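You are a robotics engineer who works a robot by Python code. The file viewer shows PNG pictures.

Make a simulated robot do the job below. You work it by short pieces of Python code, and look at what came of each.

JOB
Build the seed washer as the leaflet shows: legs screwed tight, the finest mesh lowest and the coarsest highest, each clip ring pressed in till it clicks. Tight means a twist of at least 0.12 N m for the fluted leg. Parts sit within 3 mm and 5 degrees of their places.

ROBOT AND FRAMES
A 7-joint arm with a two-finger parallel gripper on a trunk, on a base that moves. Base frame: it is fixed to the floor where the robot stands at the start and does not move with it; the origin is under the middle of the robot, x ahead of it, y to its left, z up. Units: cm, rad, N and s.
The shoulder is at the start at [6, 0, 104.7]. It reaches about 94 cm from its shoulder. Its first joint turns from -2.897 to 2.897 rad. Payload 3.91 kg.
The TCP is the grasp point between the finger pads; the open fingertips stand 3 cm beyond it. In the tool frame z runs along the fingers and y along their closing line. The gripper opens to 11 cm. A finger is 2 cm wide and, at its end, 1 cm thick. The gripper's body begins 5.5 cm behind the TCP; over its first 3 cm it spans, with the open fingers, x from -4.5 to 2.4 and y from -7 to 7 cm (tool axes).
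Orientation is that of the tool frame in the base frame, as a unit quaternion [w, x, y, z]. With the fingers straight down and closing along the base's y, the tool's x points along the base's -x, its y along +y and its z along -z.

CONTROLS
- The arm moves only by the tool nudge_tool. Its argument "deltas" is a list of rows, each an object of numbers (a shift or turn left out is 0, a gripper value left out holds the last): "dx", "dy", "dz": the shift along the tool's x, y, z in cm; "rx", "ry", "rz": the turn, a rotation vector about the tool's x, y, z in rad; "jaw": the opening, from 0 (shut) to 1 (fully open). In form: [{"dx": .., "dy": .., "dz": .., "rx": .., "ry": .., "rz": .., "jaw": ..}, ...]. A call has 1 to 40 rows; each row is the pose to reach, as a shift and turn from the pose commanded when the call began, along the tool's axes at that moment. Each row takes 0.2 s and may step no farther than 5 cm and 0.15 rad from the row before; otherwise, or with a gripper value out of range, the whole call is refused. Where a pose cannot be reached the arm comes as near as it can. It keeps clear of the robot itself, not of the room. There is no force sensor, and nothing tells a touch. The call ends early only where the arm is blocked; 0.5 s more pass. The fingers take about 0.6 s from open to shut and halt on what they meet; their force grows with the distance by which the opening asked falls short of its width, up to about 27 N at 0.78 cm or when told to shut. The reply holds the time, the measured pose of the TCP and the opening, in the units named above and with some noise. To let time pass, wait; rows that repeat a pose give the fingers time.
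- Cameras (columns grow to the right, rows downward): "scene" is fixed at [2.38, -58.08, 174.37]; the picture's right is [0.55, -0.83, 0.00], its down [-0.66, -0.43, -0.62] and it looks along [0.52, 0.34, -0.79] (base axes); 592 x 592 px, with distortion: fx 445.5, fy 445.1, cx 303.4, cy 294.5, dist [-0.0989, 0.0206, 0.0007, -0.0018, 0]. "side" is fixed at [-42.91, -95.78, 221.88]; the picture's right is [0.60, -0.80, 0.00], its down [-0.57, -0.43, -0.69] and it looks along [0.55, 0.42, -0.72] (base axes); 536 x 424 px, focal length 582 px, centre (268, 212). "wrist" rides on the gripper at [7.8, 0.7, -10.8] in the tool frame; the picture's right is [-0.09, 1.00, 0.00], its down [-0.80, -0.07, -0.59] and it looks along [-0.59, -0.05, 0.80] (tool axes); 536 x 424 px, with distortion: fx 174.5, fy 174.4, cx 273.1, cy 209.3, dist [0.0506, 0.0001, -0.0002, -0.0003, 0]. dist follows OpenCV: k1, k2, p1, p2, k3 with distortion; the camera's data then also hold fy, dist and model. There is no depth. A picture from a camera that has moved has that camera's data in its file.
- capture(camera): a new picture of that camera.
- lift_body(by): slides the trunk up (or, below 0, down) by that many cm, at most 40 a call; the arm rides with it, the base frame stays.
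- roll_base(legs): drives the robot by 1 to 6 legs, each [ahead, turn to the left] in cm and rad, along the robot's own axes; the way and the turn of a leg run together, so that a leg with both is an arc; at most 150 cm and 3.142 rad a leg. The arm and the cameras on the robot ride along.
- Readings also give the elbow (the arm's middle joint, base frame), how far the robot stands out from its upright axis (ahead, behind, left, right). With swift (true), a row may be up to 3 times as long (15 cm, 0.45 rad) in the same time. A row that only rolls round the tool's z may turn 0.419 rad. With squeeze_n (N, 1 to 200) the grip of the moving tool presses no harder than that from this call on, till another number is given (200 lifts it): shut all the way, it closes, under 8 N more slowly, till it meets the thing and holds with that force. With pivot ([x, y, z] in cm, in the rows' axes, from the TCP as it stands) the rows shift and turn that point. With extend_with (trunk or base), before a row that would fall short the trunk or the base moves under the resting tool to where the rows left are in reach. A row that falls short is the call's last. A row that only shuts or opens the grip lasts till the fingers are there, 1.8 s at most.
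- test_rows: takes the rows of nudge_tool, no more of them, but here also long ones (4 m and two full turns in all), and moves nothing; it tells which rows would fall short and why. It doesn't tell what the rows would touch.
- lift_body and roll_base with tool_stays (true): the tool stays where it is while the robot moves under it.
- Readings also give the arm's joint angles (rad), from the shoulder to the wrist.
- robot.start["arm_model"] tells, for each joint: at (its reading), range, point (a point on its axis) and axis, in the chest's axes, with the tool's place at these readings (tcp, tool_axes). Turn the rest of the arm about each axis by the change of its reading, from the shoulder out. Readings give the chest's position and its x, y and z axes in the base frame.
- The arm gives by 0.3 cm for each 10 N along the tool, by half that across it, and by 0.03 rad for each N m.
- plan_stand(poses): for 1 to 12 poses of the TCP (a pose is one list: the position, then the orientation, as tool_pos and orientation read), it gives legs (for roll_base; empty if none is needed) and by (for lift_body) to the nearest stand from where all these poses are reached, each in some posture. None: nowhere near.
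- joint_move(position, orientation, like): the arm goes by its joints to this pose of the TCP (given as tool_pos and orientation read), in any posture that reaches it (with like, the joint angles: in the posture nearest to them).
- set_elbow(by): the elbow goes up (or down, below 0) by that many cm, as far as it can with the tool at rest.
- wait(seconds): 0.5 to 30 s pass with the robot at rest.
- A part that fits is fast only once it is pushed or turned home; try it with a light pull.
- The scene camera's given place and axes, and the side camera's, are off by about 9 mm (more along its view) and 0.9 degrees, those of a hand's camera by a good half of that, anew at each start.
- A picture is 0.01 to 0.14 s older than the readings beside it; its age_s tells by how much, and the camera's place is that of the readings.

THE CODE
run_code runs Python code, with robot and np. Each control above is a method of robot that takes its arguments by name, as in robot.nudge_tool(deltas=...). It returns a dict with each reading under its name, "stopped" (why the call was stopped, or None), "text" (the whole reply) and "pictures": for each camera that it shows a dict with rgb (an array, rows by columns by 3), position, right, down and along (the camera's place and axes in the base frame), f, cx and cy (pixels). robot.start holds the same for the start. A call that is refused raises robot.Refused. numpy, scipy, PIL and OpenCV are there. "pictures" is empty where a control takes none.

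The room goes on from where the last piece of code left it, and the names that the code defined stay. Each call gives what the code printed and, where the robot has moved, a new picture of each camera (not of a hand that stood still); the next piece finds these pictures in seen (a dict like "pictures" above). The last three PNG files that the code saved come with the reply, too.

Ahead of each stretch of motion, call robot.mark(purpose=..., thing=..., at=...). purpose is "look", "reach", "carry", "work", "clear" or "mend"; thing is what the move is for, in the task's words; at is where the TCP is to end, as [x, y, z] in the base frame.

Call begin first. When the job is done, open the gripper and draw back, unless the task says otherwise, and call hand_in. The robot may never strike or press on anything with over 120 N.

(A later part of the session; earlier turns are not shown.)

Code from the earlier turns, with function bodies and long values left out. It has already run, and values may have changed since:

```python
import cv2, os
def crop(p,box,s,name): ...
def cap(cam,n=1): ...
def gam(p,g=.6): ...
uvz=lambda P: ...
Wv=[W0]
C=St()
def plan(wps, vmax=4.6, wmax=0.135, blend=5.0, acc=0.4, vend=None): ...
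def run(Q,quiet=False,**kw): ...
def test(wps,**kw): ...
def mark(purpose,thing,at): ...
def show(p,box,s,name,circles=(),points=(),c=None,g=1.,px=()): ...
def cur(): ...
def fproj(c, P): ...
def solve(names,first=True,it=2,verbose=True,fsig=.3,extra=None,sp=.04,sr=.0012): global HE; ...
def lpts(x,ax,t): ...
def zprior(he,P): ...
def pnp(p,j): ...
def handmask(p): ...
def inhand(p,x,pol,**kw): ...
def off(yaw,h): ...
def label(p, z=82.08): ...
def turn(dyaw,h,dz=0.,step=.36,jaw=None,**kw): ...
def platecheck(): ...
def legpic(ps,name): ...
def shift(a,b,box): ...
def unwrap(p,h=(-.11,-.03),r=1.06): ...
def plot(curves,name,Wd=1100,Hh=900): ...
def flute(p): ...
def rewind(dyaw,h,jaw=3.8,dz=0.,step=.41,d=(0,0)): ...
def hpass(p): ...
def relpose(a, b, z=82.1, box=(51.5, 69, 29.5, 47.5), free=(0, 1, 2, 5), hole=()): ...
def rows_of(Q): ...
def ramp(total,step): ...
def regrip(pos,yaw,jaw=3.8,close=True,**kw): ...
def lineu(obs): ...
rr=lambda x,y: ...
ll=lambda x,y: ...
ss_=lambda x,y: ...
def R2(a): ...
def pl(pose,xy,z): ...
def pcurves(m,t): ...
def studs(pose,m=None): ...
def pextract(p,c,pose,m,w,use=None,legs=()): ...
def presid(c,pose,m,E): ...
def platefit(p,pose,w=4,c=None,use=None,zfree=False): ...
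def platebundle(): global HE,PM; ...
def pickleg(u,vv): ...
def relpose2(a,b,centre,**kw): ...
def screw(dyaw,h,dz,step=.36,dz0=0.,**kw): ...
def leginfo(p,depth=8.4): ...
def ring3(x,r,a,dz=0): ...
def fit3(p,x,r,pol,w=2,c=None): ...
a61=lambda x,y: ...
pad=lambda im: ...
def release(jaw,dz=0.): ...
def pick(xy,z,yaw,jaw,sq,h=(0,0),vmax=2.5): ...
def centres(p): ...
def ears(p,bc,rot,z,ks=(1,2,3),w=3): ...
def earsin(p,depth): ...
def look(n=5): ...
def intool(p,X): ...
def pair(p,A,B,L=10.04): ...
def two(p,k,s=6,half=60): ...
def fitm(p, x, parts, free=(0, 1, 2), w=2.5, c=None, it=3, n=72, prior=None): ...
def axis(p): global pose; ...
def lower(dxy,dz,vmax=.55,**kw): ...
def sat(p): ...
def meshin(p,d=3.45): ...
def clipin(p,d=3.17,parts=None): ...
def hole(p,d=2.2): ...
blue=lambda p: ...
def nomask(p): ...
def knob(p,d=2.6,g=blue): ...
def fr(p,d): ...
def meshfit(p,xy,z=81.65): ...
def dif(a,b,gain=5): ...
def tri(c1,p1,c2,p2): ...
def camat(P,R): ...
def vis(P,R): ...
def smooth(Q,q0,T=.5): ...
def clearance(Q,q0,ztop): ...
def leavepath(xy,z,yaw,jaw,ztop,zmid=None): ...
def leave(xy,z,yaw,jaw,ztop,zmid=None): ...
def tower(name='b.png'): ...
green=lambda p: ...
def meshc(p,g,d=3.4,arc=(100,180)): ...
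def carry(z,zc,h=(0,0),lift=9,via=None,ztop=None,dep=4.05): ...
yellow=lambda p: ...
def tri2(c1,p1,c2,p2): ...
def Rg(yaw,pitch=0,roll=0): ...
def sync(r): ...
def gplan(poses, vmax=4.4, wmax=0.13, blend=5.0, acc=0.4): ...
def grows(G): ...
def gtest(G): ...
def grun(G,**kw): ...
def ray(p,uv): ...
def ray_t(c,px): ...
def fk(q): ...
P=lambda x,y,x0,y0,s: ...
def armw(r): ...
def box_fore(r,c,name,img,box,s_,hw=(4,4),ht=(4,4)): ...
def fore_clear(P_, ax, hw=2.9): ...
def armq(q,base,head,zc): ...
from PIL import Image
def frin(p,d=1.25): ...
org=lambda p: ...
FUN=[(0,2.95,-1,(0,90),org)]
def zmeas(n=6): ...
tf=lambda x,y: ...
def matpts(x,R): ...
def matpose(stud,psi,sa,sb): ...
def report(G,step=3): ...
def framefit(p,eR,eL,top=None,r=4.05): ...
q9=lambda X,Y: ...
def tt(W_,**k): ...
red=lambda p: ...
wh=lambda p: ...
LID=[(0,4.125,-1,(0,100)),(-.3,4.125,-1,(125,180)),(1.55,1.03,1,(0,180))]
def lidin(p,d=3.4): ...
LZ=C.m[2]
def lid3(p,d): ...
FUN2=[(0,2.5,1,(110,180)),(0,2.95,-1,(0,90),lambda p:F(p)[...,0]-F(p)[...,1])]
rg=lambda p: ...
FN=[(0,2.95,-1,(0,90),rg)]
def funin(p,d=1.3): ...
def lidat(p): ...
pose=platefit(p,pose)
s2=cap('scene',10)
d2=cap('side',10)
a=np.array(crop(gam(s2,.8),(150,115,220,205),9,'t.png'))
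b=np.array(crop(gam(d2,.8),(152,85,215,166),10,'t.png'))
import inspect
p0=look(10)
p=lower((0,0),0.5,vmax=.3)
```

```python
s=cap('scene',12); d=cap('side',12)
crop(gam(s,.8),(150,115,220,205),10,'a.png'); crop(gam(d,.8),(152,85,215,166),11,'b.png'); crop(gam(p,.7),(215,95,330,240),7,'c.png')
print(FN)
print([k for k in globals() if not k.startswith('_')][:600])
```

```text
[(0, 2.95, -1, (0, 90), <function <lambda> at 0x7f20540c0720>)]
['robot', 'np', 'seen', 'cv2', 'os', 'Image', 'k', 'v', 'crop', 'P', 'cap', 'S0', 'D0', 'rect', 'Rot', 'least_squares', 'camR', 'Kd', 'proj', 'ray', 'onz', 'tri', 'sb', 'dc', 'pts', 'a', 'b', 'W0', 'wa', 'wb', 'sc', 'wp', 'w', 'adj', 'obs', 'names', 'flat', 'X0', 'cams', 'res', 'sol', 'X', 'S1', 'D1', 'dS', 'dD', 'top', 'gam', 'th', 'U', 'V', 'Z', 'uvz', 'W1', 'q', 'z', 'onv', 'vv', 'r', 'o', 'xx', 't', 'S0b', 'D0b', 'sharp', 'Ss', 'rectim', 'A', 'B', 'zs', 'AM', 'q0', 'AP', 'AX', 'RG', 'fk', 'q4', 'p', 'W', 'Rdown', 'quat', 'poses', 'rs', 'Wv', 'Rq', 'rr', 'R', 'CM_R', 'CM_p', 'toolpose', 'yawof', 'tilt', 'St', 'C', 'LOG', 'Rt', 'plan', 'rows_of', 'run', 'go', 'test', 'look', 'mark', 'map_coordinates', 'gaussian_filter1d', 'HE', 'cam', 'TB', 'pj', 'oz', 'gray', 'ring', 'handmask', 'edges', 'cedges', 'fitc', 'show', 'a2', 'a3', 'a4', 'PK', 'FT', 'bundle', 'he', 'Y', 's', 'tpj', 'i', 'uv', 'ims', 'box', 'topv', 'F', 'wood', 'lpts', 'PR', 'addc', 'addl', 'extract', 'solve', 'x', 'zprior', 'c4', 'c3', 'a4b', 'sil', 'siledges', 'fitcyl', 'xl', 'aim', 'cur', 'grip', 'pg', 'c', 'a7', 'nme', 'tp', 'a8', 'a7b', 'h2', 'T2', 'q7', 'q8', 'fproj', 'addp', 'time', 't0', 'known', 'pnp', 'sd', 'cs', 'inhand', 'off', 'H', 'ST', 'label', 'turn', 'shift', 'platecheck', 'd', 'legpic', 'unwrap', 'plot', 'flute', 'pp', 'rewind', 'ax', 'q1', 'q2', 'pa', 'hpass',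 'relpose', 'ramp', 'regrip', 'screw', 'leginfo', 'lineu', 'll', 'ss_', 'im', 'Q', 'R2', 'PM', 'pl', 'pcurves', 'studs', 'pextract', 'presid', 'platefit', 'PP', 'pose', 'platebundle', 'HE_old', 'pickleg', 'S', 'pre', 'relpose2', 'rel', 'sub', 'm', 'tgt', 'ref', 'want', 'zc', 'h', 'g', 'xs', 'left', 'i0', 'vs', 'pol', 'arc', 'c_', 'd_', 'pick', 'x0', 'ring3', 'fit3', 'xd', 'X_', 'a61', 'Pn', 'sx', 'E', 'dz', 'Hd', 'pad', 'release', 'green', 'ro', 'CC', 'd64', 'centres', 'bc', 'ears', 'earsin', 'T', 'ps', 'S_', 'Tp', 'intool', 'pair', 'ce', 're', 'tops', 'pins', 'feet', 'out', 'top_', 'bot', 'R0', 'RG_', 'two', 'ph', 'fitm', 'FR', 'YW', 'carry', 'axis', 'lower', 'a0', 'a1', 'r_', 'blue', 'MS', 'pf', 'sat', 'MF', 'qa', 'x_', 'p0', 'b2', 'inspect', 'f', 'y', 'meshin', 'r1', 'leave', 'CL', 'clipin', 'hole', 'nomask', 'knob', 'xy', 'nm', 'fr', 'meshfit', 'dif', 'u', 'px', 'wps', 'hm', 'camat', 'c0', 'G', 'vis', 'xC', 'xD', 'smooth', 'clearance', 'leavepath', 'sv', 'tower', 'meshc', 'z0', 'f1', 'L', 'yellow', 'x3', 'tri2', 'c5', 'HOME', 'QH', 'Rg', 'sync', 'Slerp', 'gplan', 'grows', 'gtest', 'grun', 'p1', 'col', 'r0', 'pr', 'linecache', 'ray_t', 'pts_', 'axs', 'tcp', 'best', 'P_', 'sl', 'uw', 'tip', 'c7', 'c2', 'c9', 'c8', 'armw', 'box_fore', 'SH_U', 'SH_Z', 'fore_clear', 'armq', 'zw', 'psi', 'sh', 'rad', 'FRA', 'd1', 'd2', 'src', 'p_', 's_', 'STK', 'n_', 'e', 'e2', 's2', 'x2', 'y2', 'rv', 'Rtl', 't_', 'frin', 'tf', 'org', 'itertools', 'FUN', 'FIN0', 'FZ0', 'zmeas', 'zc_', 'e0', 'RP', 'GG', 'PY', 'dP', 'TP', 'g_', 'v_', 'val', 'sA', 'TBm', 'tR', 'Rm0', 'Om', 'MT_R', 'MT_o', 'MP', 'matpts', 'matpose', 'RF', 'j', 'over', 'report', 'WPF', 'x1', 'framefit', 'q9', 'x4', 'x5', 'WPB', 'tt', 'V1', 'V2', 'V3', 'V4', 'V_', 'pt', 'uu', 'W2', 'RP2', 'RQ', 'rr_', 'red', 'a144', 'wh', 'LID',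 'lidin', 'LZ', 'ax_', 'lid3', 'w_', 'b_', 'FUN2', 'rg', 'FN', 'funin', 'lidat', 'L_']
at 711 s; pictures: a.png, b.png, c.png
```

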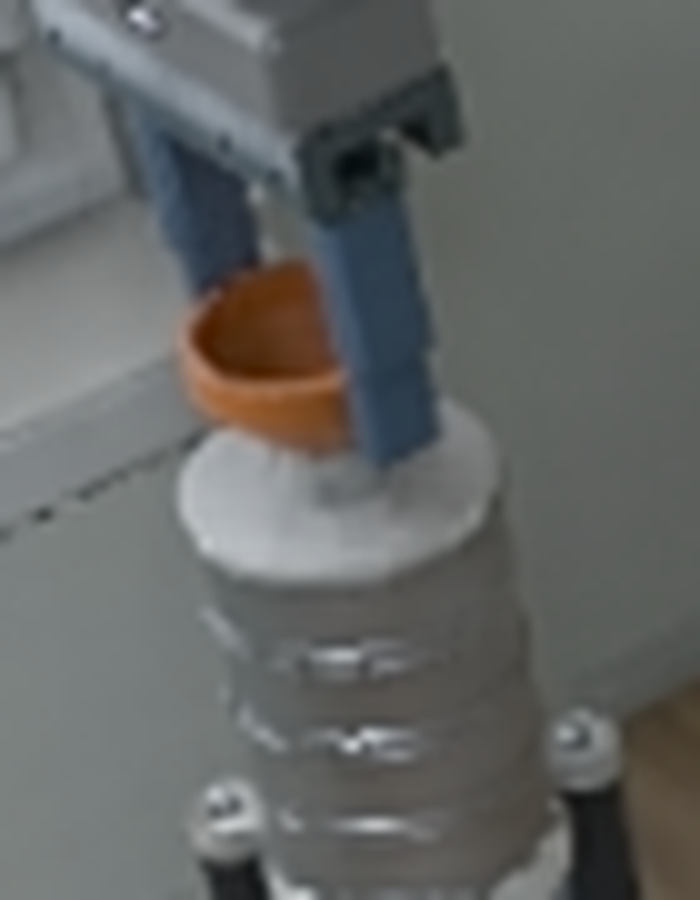

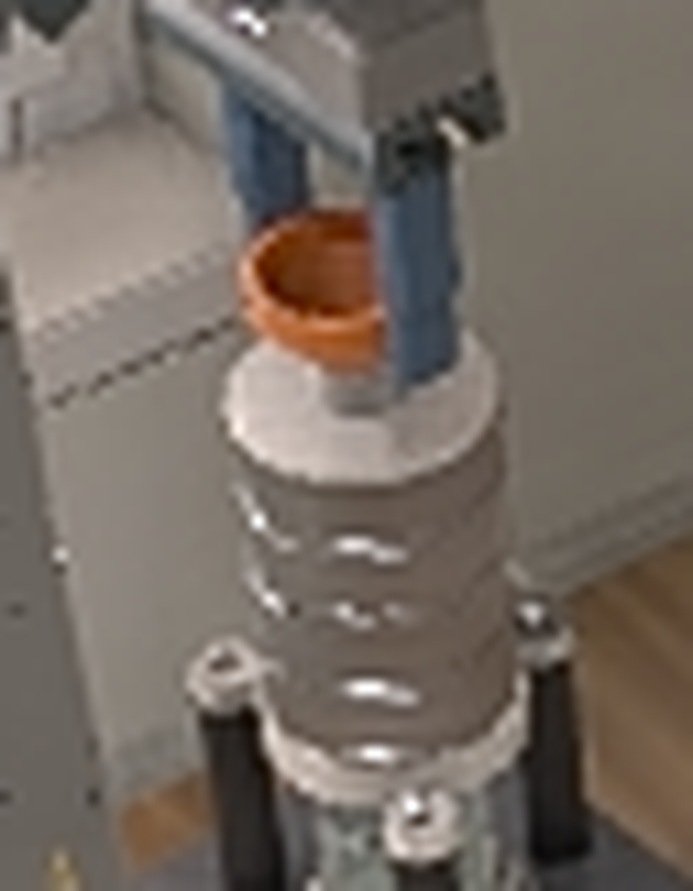

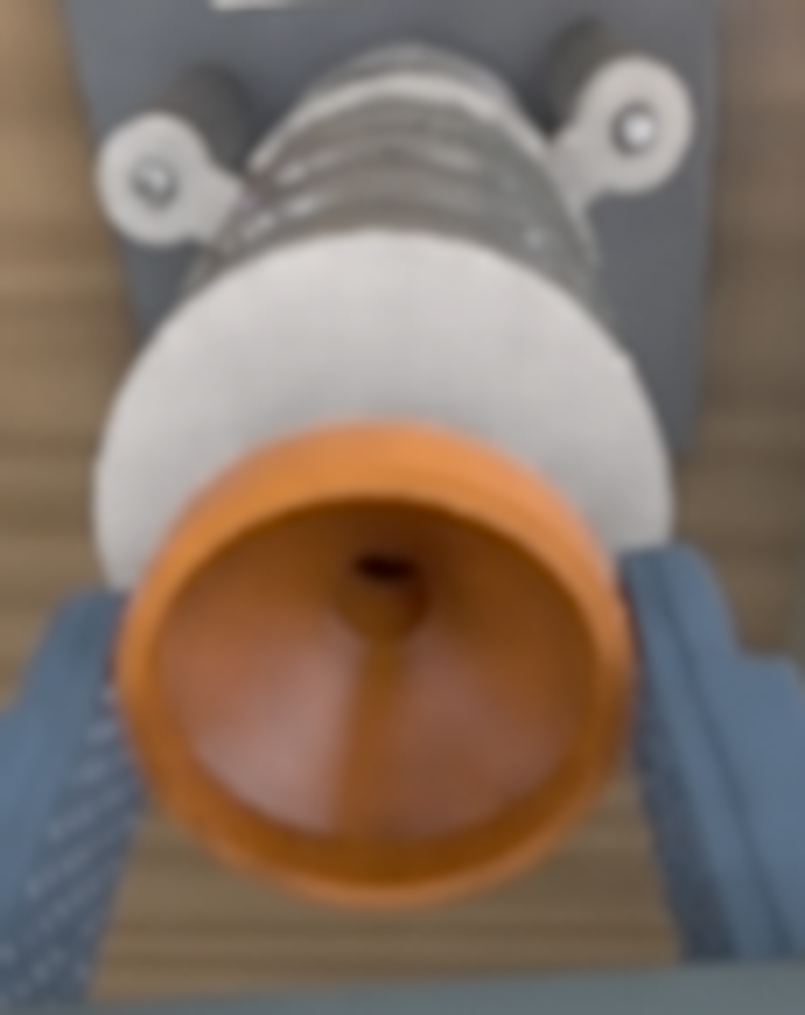

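```python
print(FUN,FUN2,LID,LZ)
print(sorted(os.listdir('.'))[:200])
crop(gam(s,.9),(305,125,495,320),5,'a.png')
crop(gam(p,.9),(0,210,200,360),5,'b.png')
```

```text
[(0, 2.95, -1, (0, 90), <function <lambda> at 0x7f2054030cc0>)] [(0, 2.5, 1, (110, 180)), (0, 2.95, -1, (0, 90), <function <lambda> at 0x7f20540e6de0>)] [(0, 4.125, -1, (0, 100)), (-0.3, 4.125, -1, (125, 180)), (1.55, 1.03, 1, (0, 180))] 85.05394203229403
['.link', '.mark', '.new', '.shown', 'a.png', 'b.png', 'c.png', 'now.json', 'now_scene.png', 'now_side.png', 'now_wrist.png', 'pics', 'printed.txt', 't.png']
at 711 s; pictures: a.png, b.png
```

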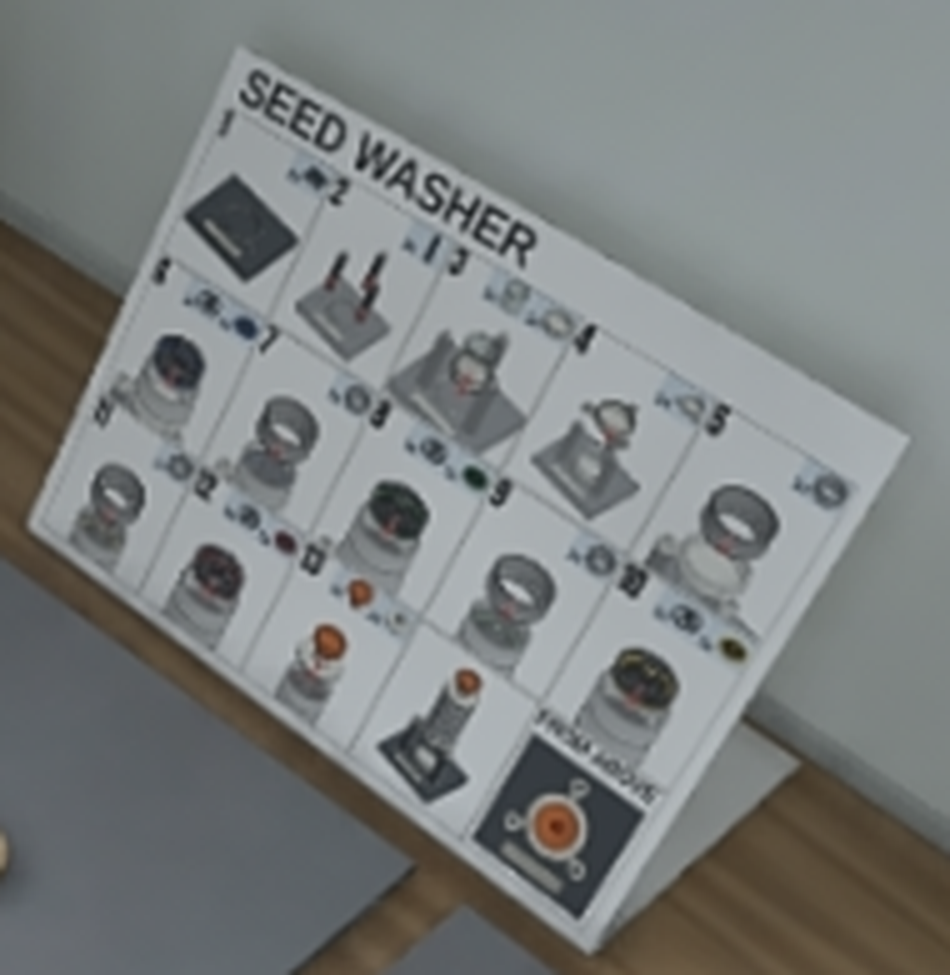

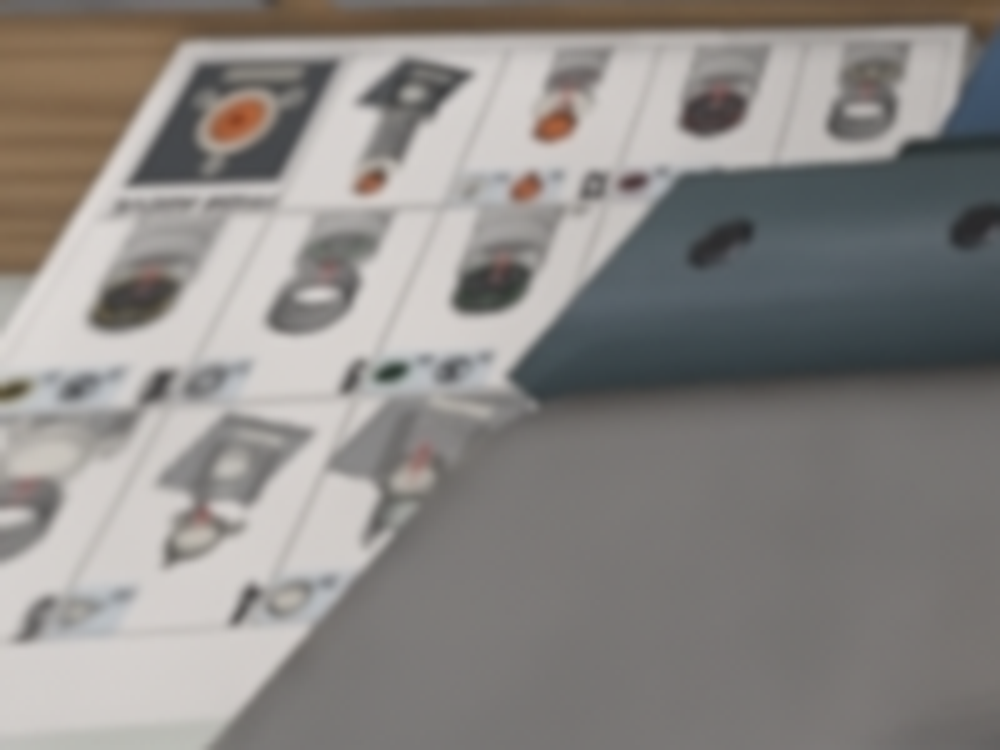

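```python
tp=uvz(p['tp']); print(tp)
xf=fitm(p,(tp[0],tp[1],tp[2]-1.3),FN,w=3); print(xf)
u0,v0,z0_=xf[:3]
crop(gam(p,.45),(250,160,290,200),22,'a.png')
show(p,(250,160,290,200),22,'b.png',points=[(u0,v0,z0_-k) for k in (2,2.5,3,3.5,4,4.5,5)],g=.45)
show(d,(165,95,200,135),22,'c.png',g=.8)
```

```text
[ 59.89   35.828 109.207]
[ 59.926  35.798 107.956]
at 711 s; pictures: a.png, b.png, c.png
```

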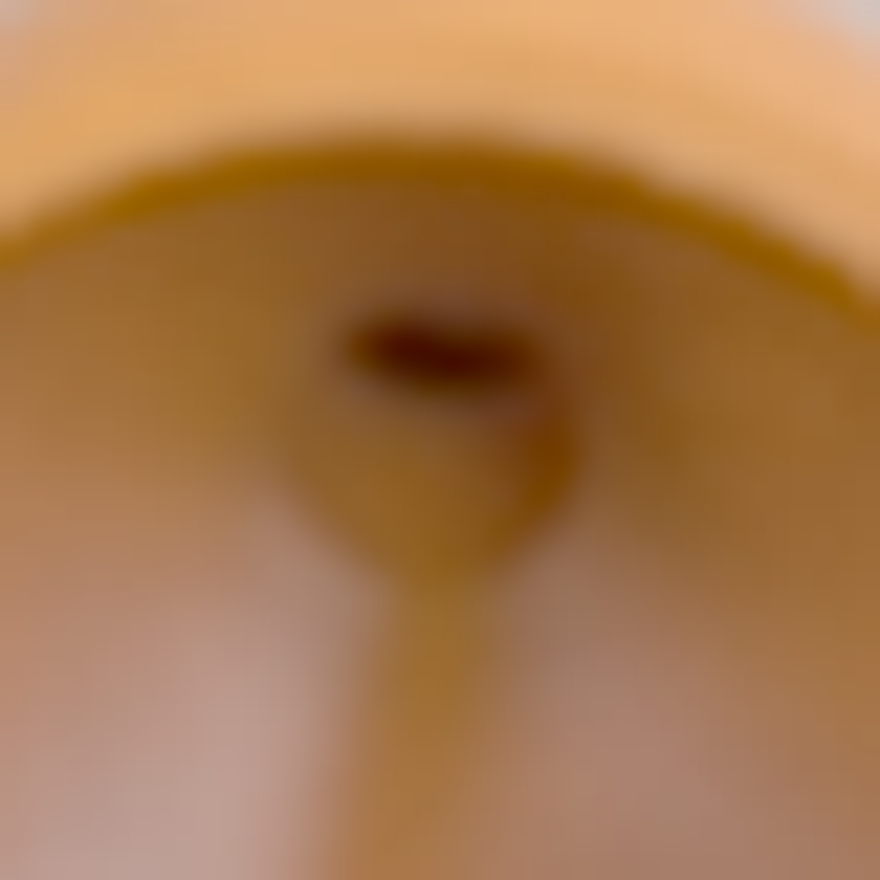

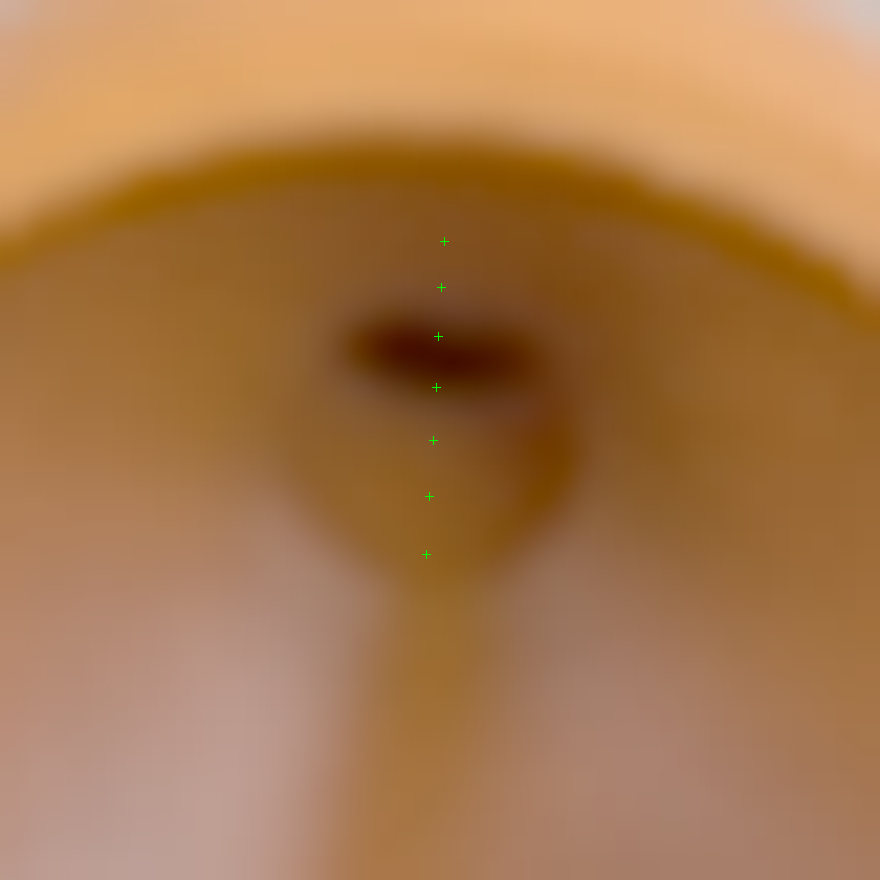

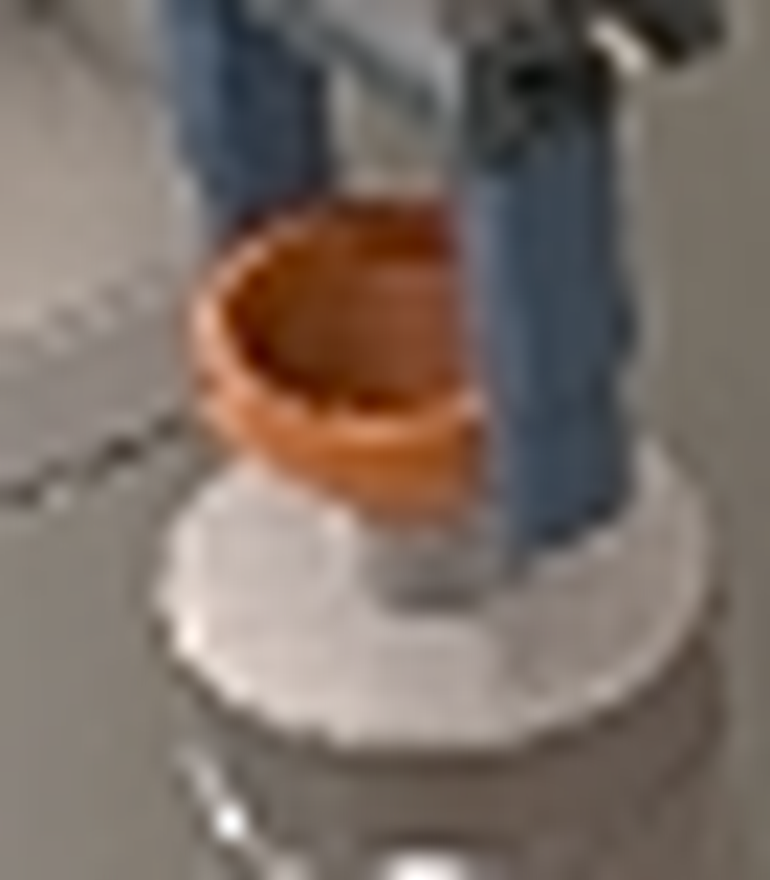

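```python
q=cur(); mark('clear','funnel',(q[0],q[1],117))
a=q.copy(); a[2]=109.1
b=a.copy(); b[4]=6.3
c_=a.copy(); c_[4]=7.4
run([a,b,b,c_])
p=look(10); print(lidat(p)); print(funin(p)); print(uvz(p['tp']))
s=cap('scene',12); d=cap('side',12)
crop(gam(s,.8),(150,115,220,205),10,'a.png'); crop(gam(d,.8),(152,85,215,166),11,'b.png'); crop(gam(p,.7),(215,95,330,240),7,'c.png')
```

```text
t 712.3 at [ 59.905  35.778 109.187] err [0.111 0.001 0.087] yaw 0.064 e -0.0076 tilt [ 0.001 -0.003] open 7.41 q [-1.234, 0.66, -0.55, 1.433, 0.36, 1.15, 0.579] chest z 112.68
view 251
(array([-0.004,  0.2  , 17.804]), array([-0.033,  0.02 ,  5.724]), [(30, -0.0, 0.07)])
(array([0.074, 0.03 , 1.108]), [(36, 0.01, 0.07)])
[ 59.905  35.778 109.187]
at 712 s; pictures: scene, wrist, side, a.png, b.png, c.png
```

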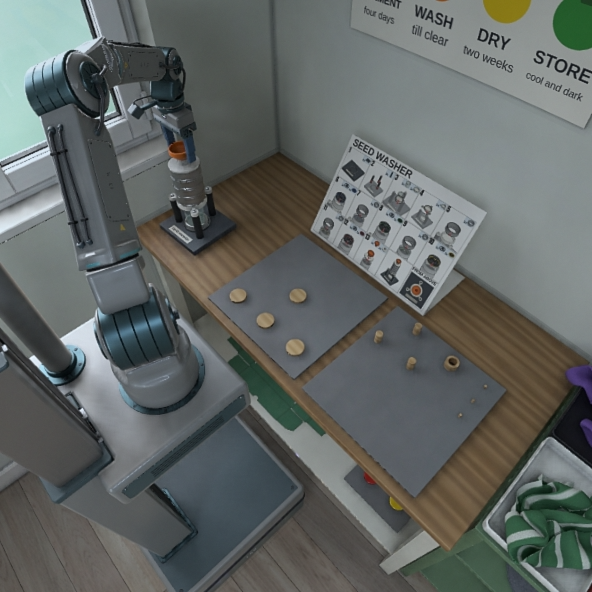

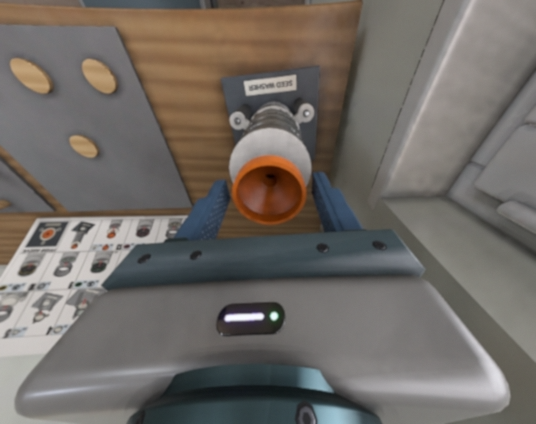

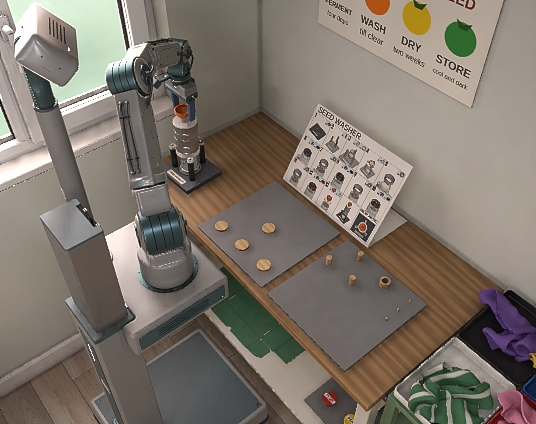

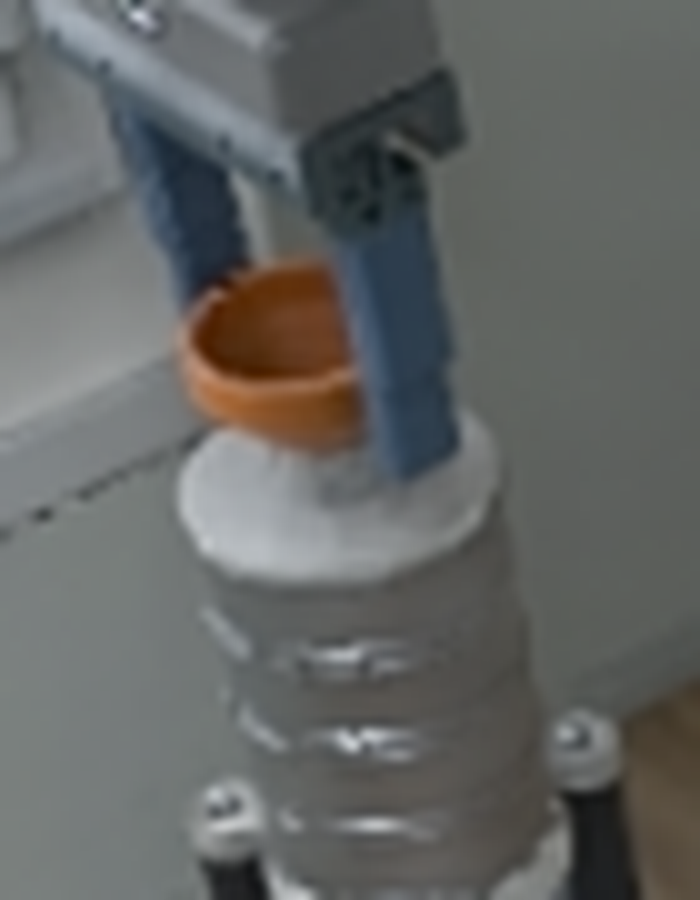

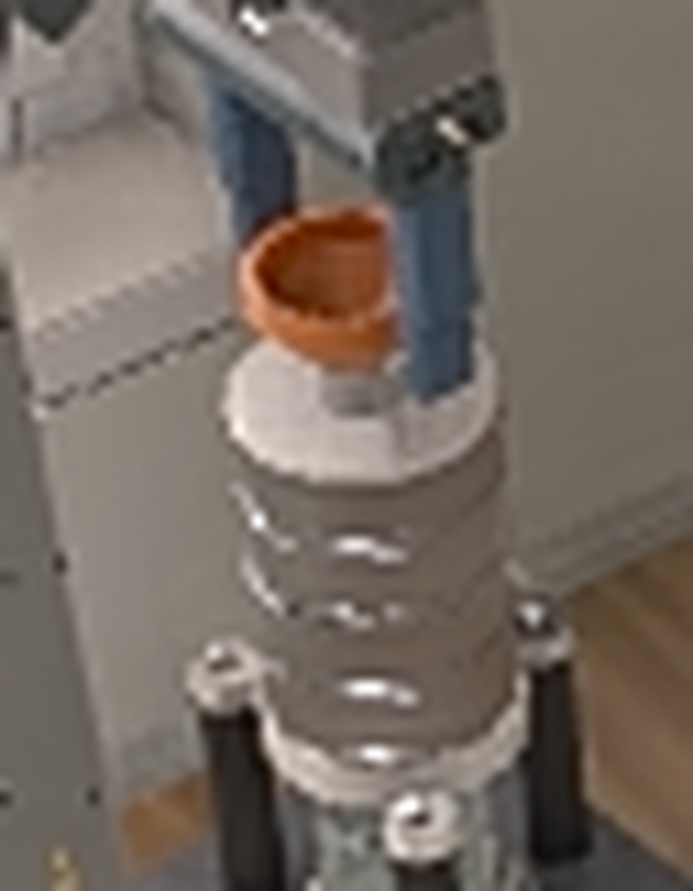

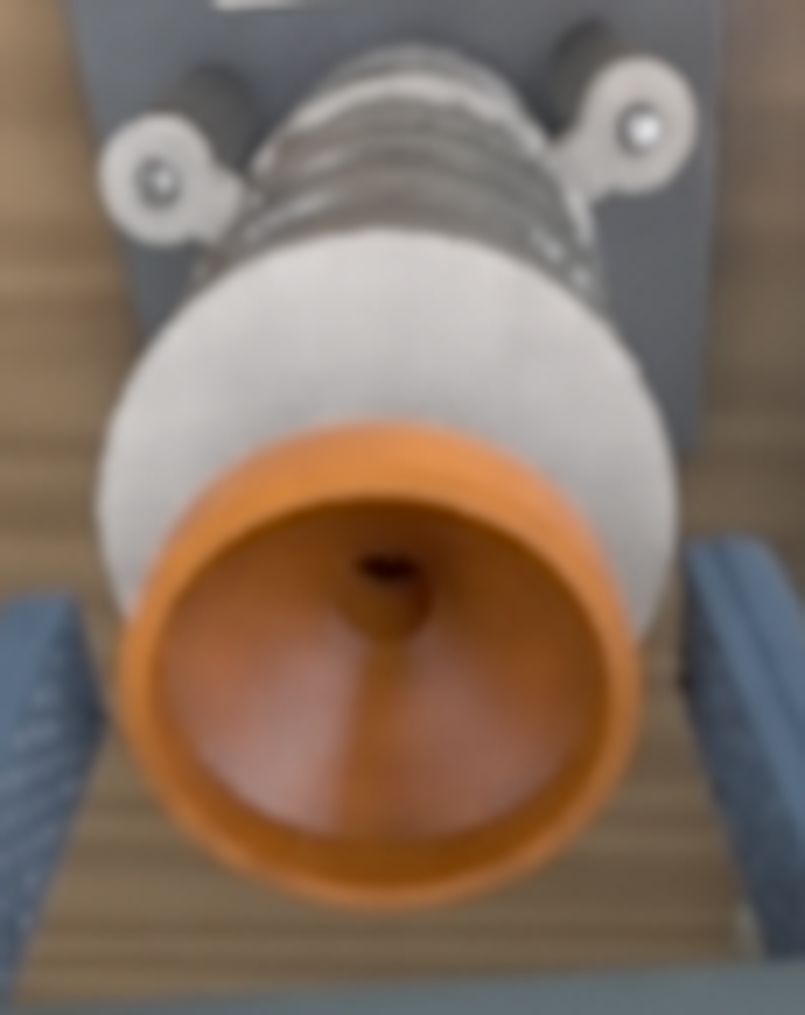

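```python
q=cur(); print(q)
wps=[(q[0],q[1],116.5,q[3],7.4),(53,16,118,q[3],11)]
Q=plan(wps,blend=2.5); print(len(Q),'clearance',clearance(Q,cur(),108.1)); print(np.round(Q,2))
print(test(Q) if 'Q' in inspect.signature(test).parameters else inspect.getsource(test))
```

```text
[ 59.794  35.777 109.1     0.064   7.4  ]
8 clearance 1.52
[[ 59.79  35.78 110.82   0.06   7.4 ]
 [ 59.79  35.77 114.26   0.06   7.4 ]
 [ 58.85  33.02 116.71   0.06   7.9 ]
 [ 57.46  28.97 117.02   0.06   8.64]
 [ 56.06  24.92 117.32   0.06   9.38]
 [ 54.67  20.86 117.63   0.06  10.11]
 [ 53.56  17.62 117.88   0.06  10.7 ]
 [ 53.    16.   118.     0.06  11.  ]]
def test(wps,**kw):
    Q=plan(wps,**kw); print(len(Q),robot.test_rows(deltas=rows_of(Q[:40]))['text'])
at 712 s; pictures: none, as the robot has not moved
```

```python
wps=[(q[0],q[1],119.5,q[3],7.4),(53,16,120,q[3],11)]
Q=plan(wps,blend=2.5); cl=clearance(Q,cur(),108.1); print(len(Q),'clearance',cl); print(np.round(Q,2))
tr=robot.test_rows(deltas=rows_of(Q)); print(tr['text'])
```

```text
9 clearance 4.46
[[ 59.79  35.78 110.74   0.06   7.4 ]
 [ 59.79  35.78 114.03   0.06   7.4 ]
 [ 59.74  35.62 118.12   0.06   7.43]
 [ 58.6   32.31 119.59   0.06   8.03]
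 [ 57.27  28.43 119.69   0.06   8.74]
 [ 55.94  24.55 119.78   0.06   9.44]
 [ 54.6   20.66 119.88   0.06  10.15]
 [ 53.53  17.55 119.96   0.06  10.72]
 [ 53.    16.   120.     0.06  11.  ]]
every row is in reach
at 712 s; pictures: scene, wrist, side
```

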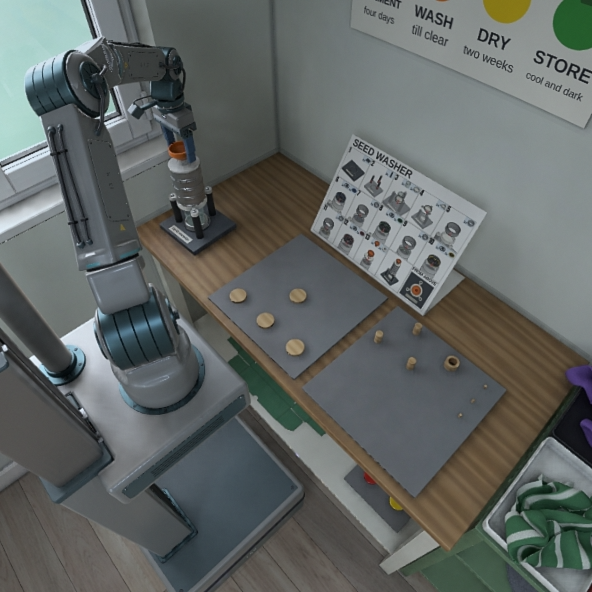

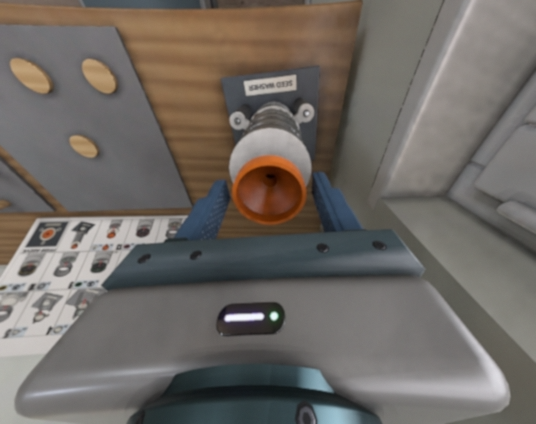

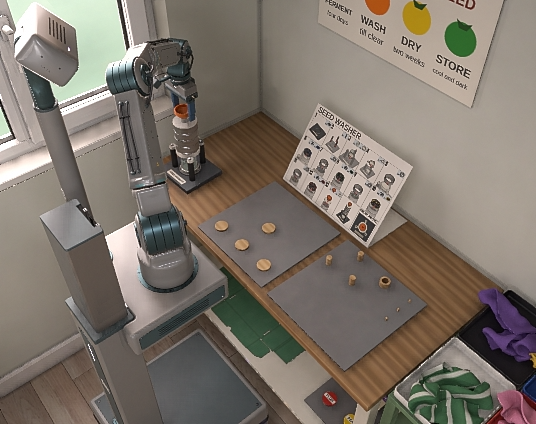

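```python
mark('clear','funnel',(53,16,120))
run(Q)
p=look(12); s=cap('scene',14); d=cap('side',14)
crop(gam(s,.8),(150,125,245,260),7,'a.png'); crop(gam(d,.8),(152,90,230,200),9,'b.png'); crop(gam(p,.75),(290,60,440,230),6,'c.png')
```

```text
t 714.6 at [ 52.918  15.977 120.017] err [-0.082 -0.023  0.017] yaw 0.064 e -0.0049 tilt [-0.002  0.002] open 11.01 q [-1.363, 0.037, -0.686, 1.939, 0.03, 1.175, 0.616] chest z 112.64
view 252
at 715 s; pictures: scene, wrist, side, a.png, b.png, c.png
```

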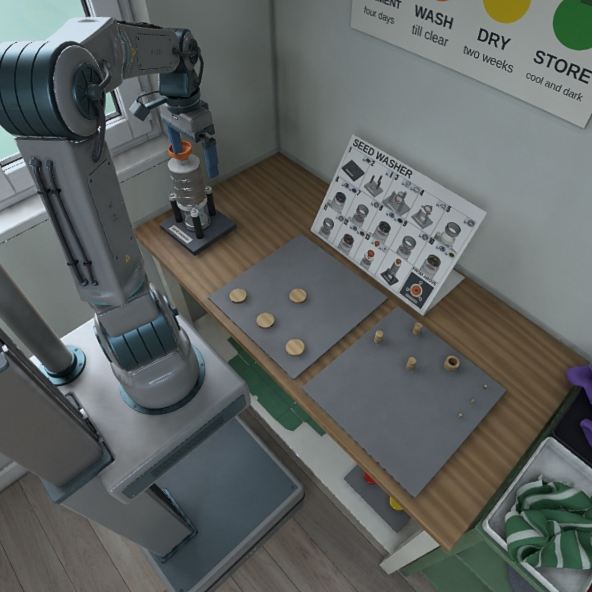

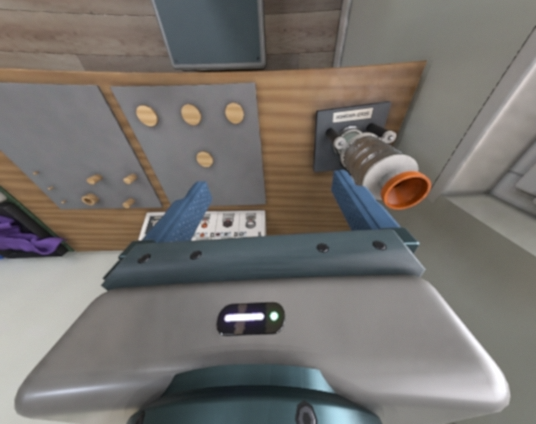

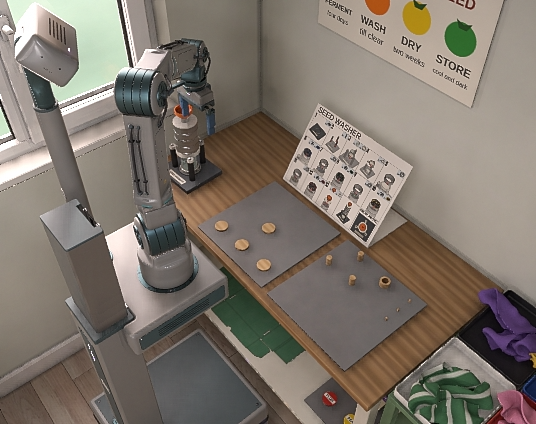

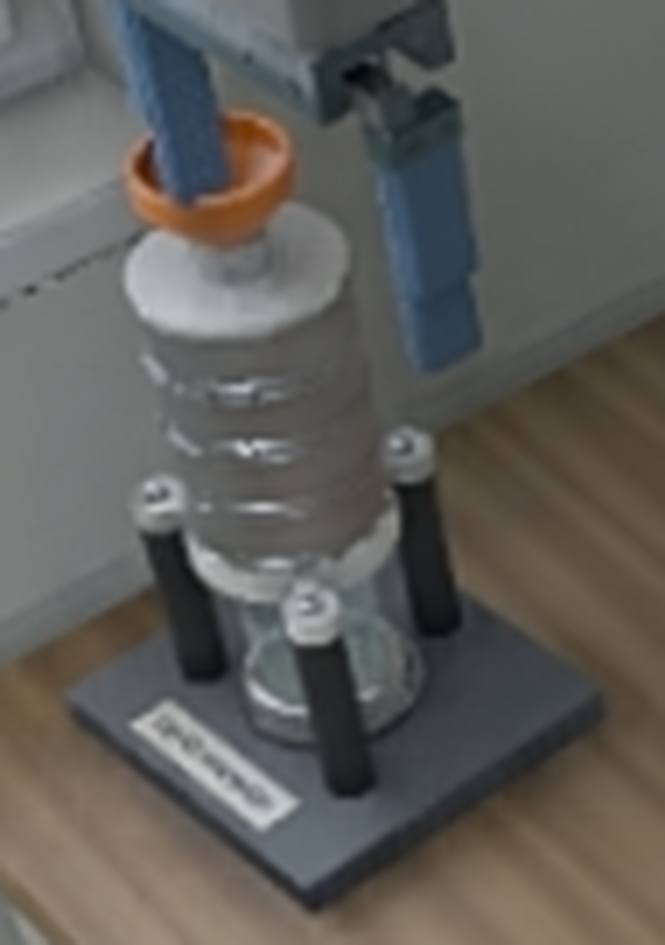

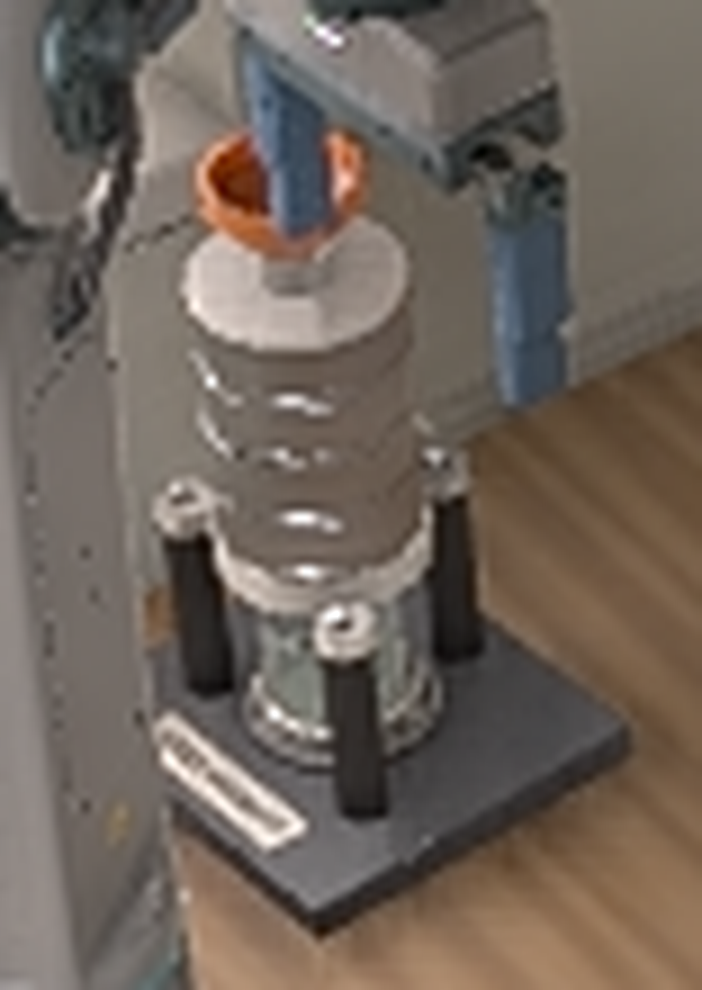

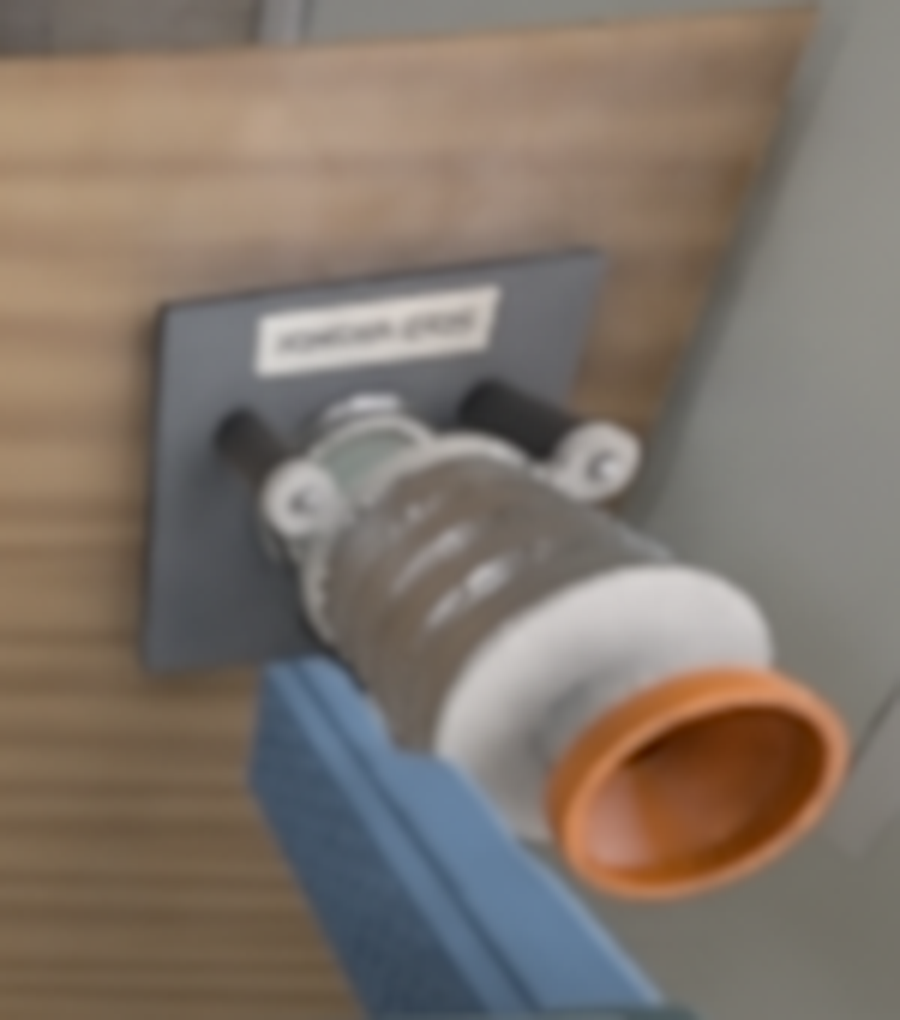

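```python
pv=Wv[251]; tp=uvz(pv['tp'])
xf=fitm(pv,(tp[0],tp[1],tp[2]-1.1),FN,w=3); xl=fitm(pv,(tp[0],tp[1],tp[2]-5.72),[(-.3,4.125,-1,(105,180))],w=3,free=(0,1)); print(xf,xl)
x2=fitm(p,xf,[(0,2.5,1,(0,180))],w=3); print(x2,fitm.q)
show(p,(350,140,440,220),10,'a.png',circles=[(*x2[:3],2.5),(x2[0],x2[1],x2[2]-4.62,4.125)],g=.75)
```

```text
[ 59.83   35.801 108.079] [ 59.941  35.785 103.467]
[ 59.4    35.212 108.563] [(66, 0.02, 0.1)]
at 715 s; pictures: a.png
```

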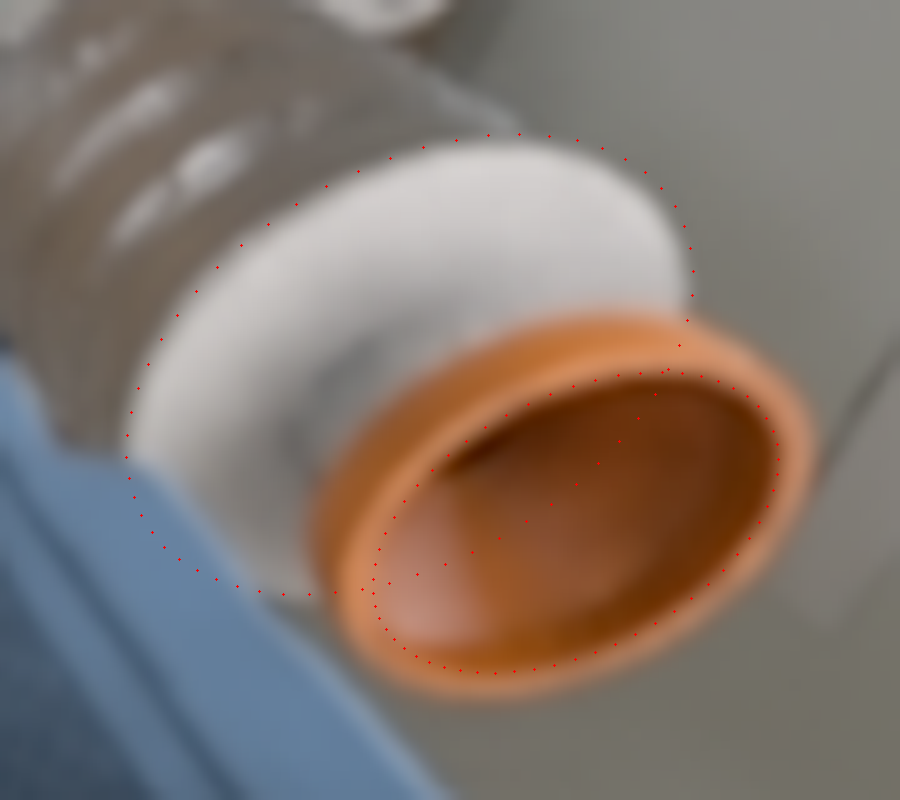

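Request:
hand_in()

```text
Handed in.
```

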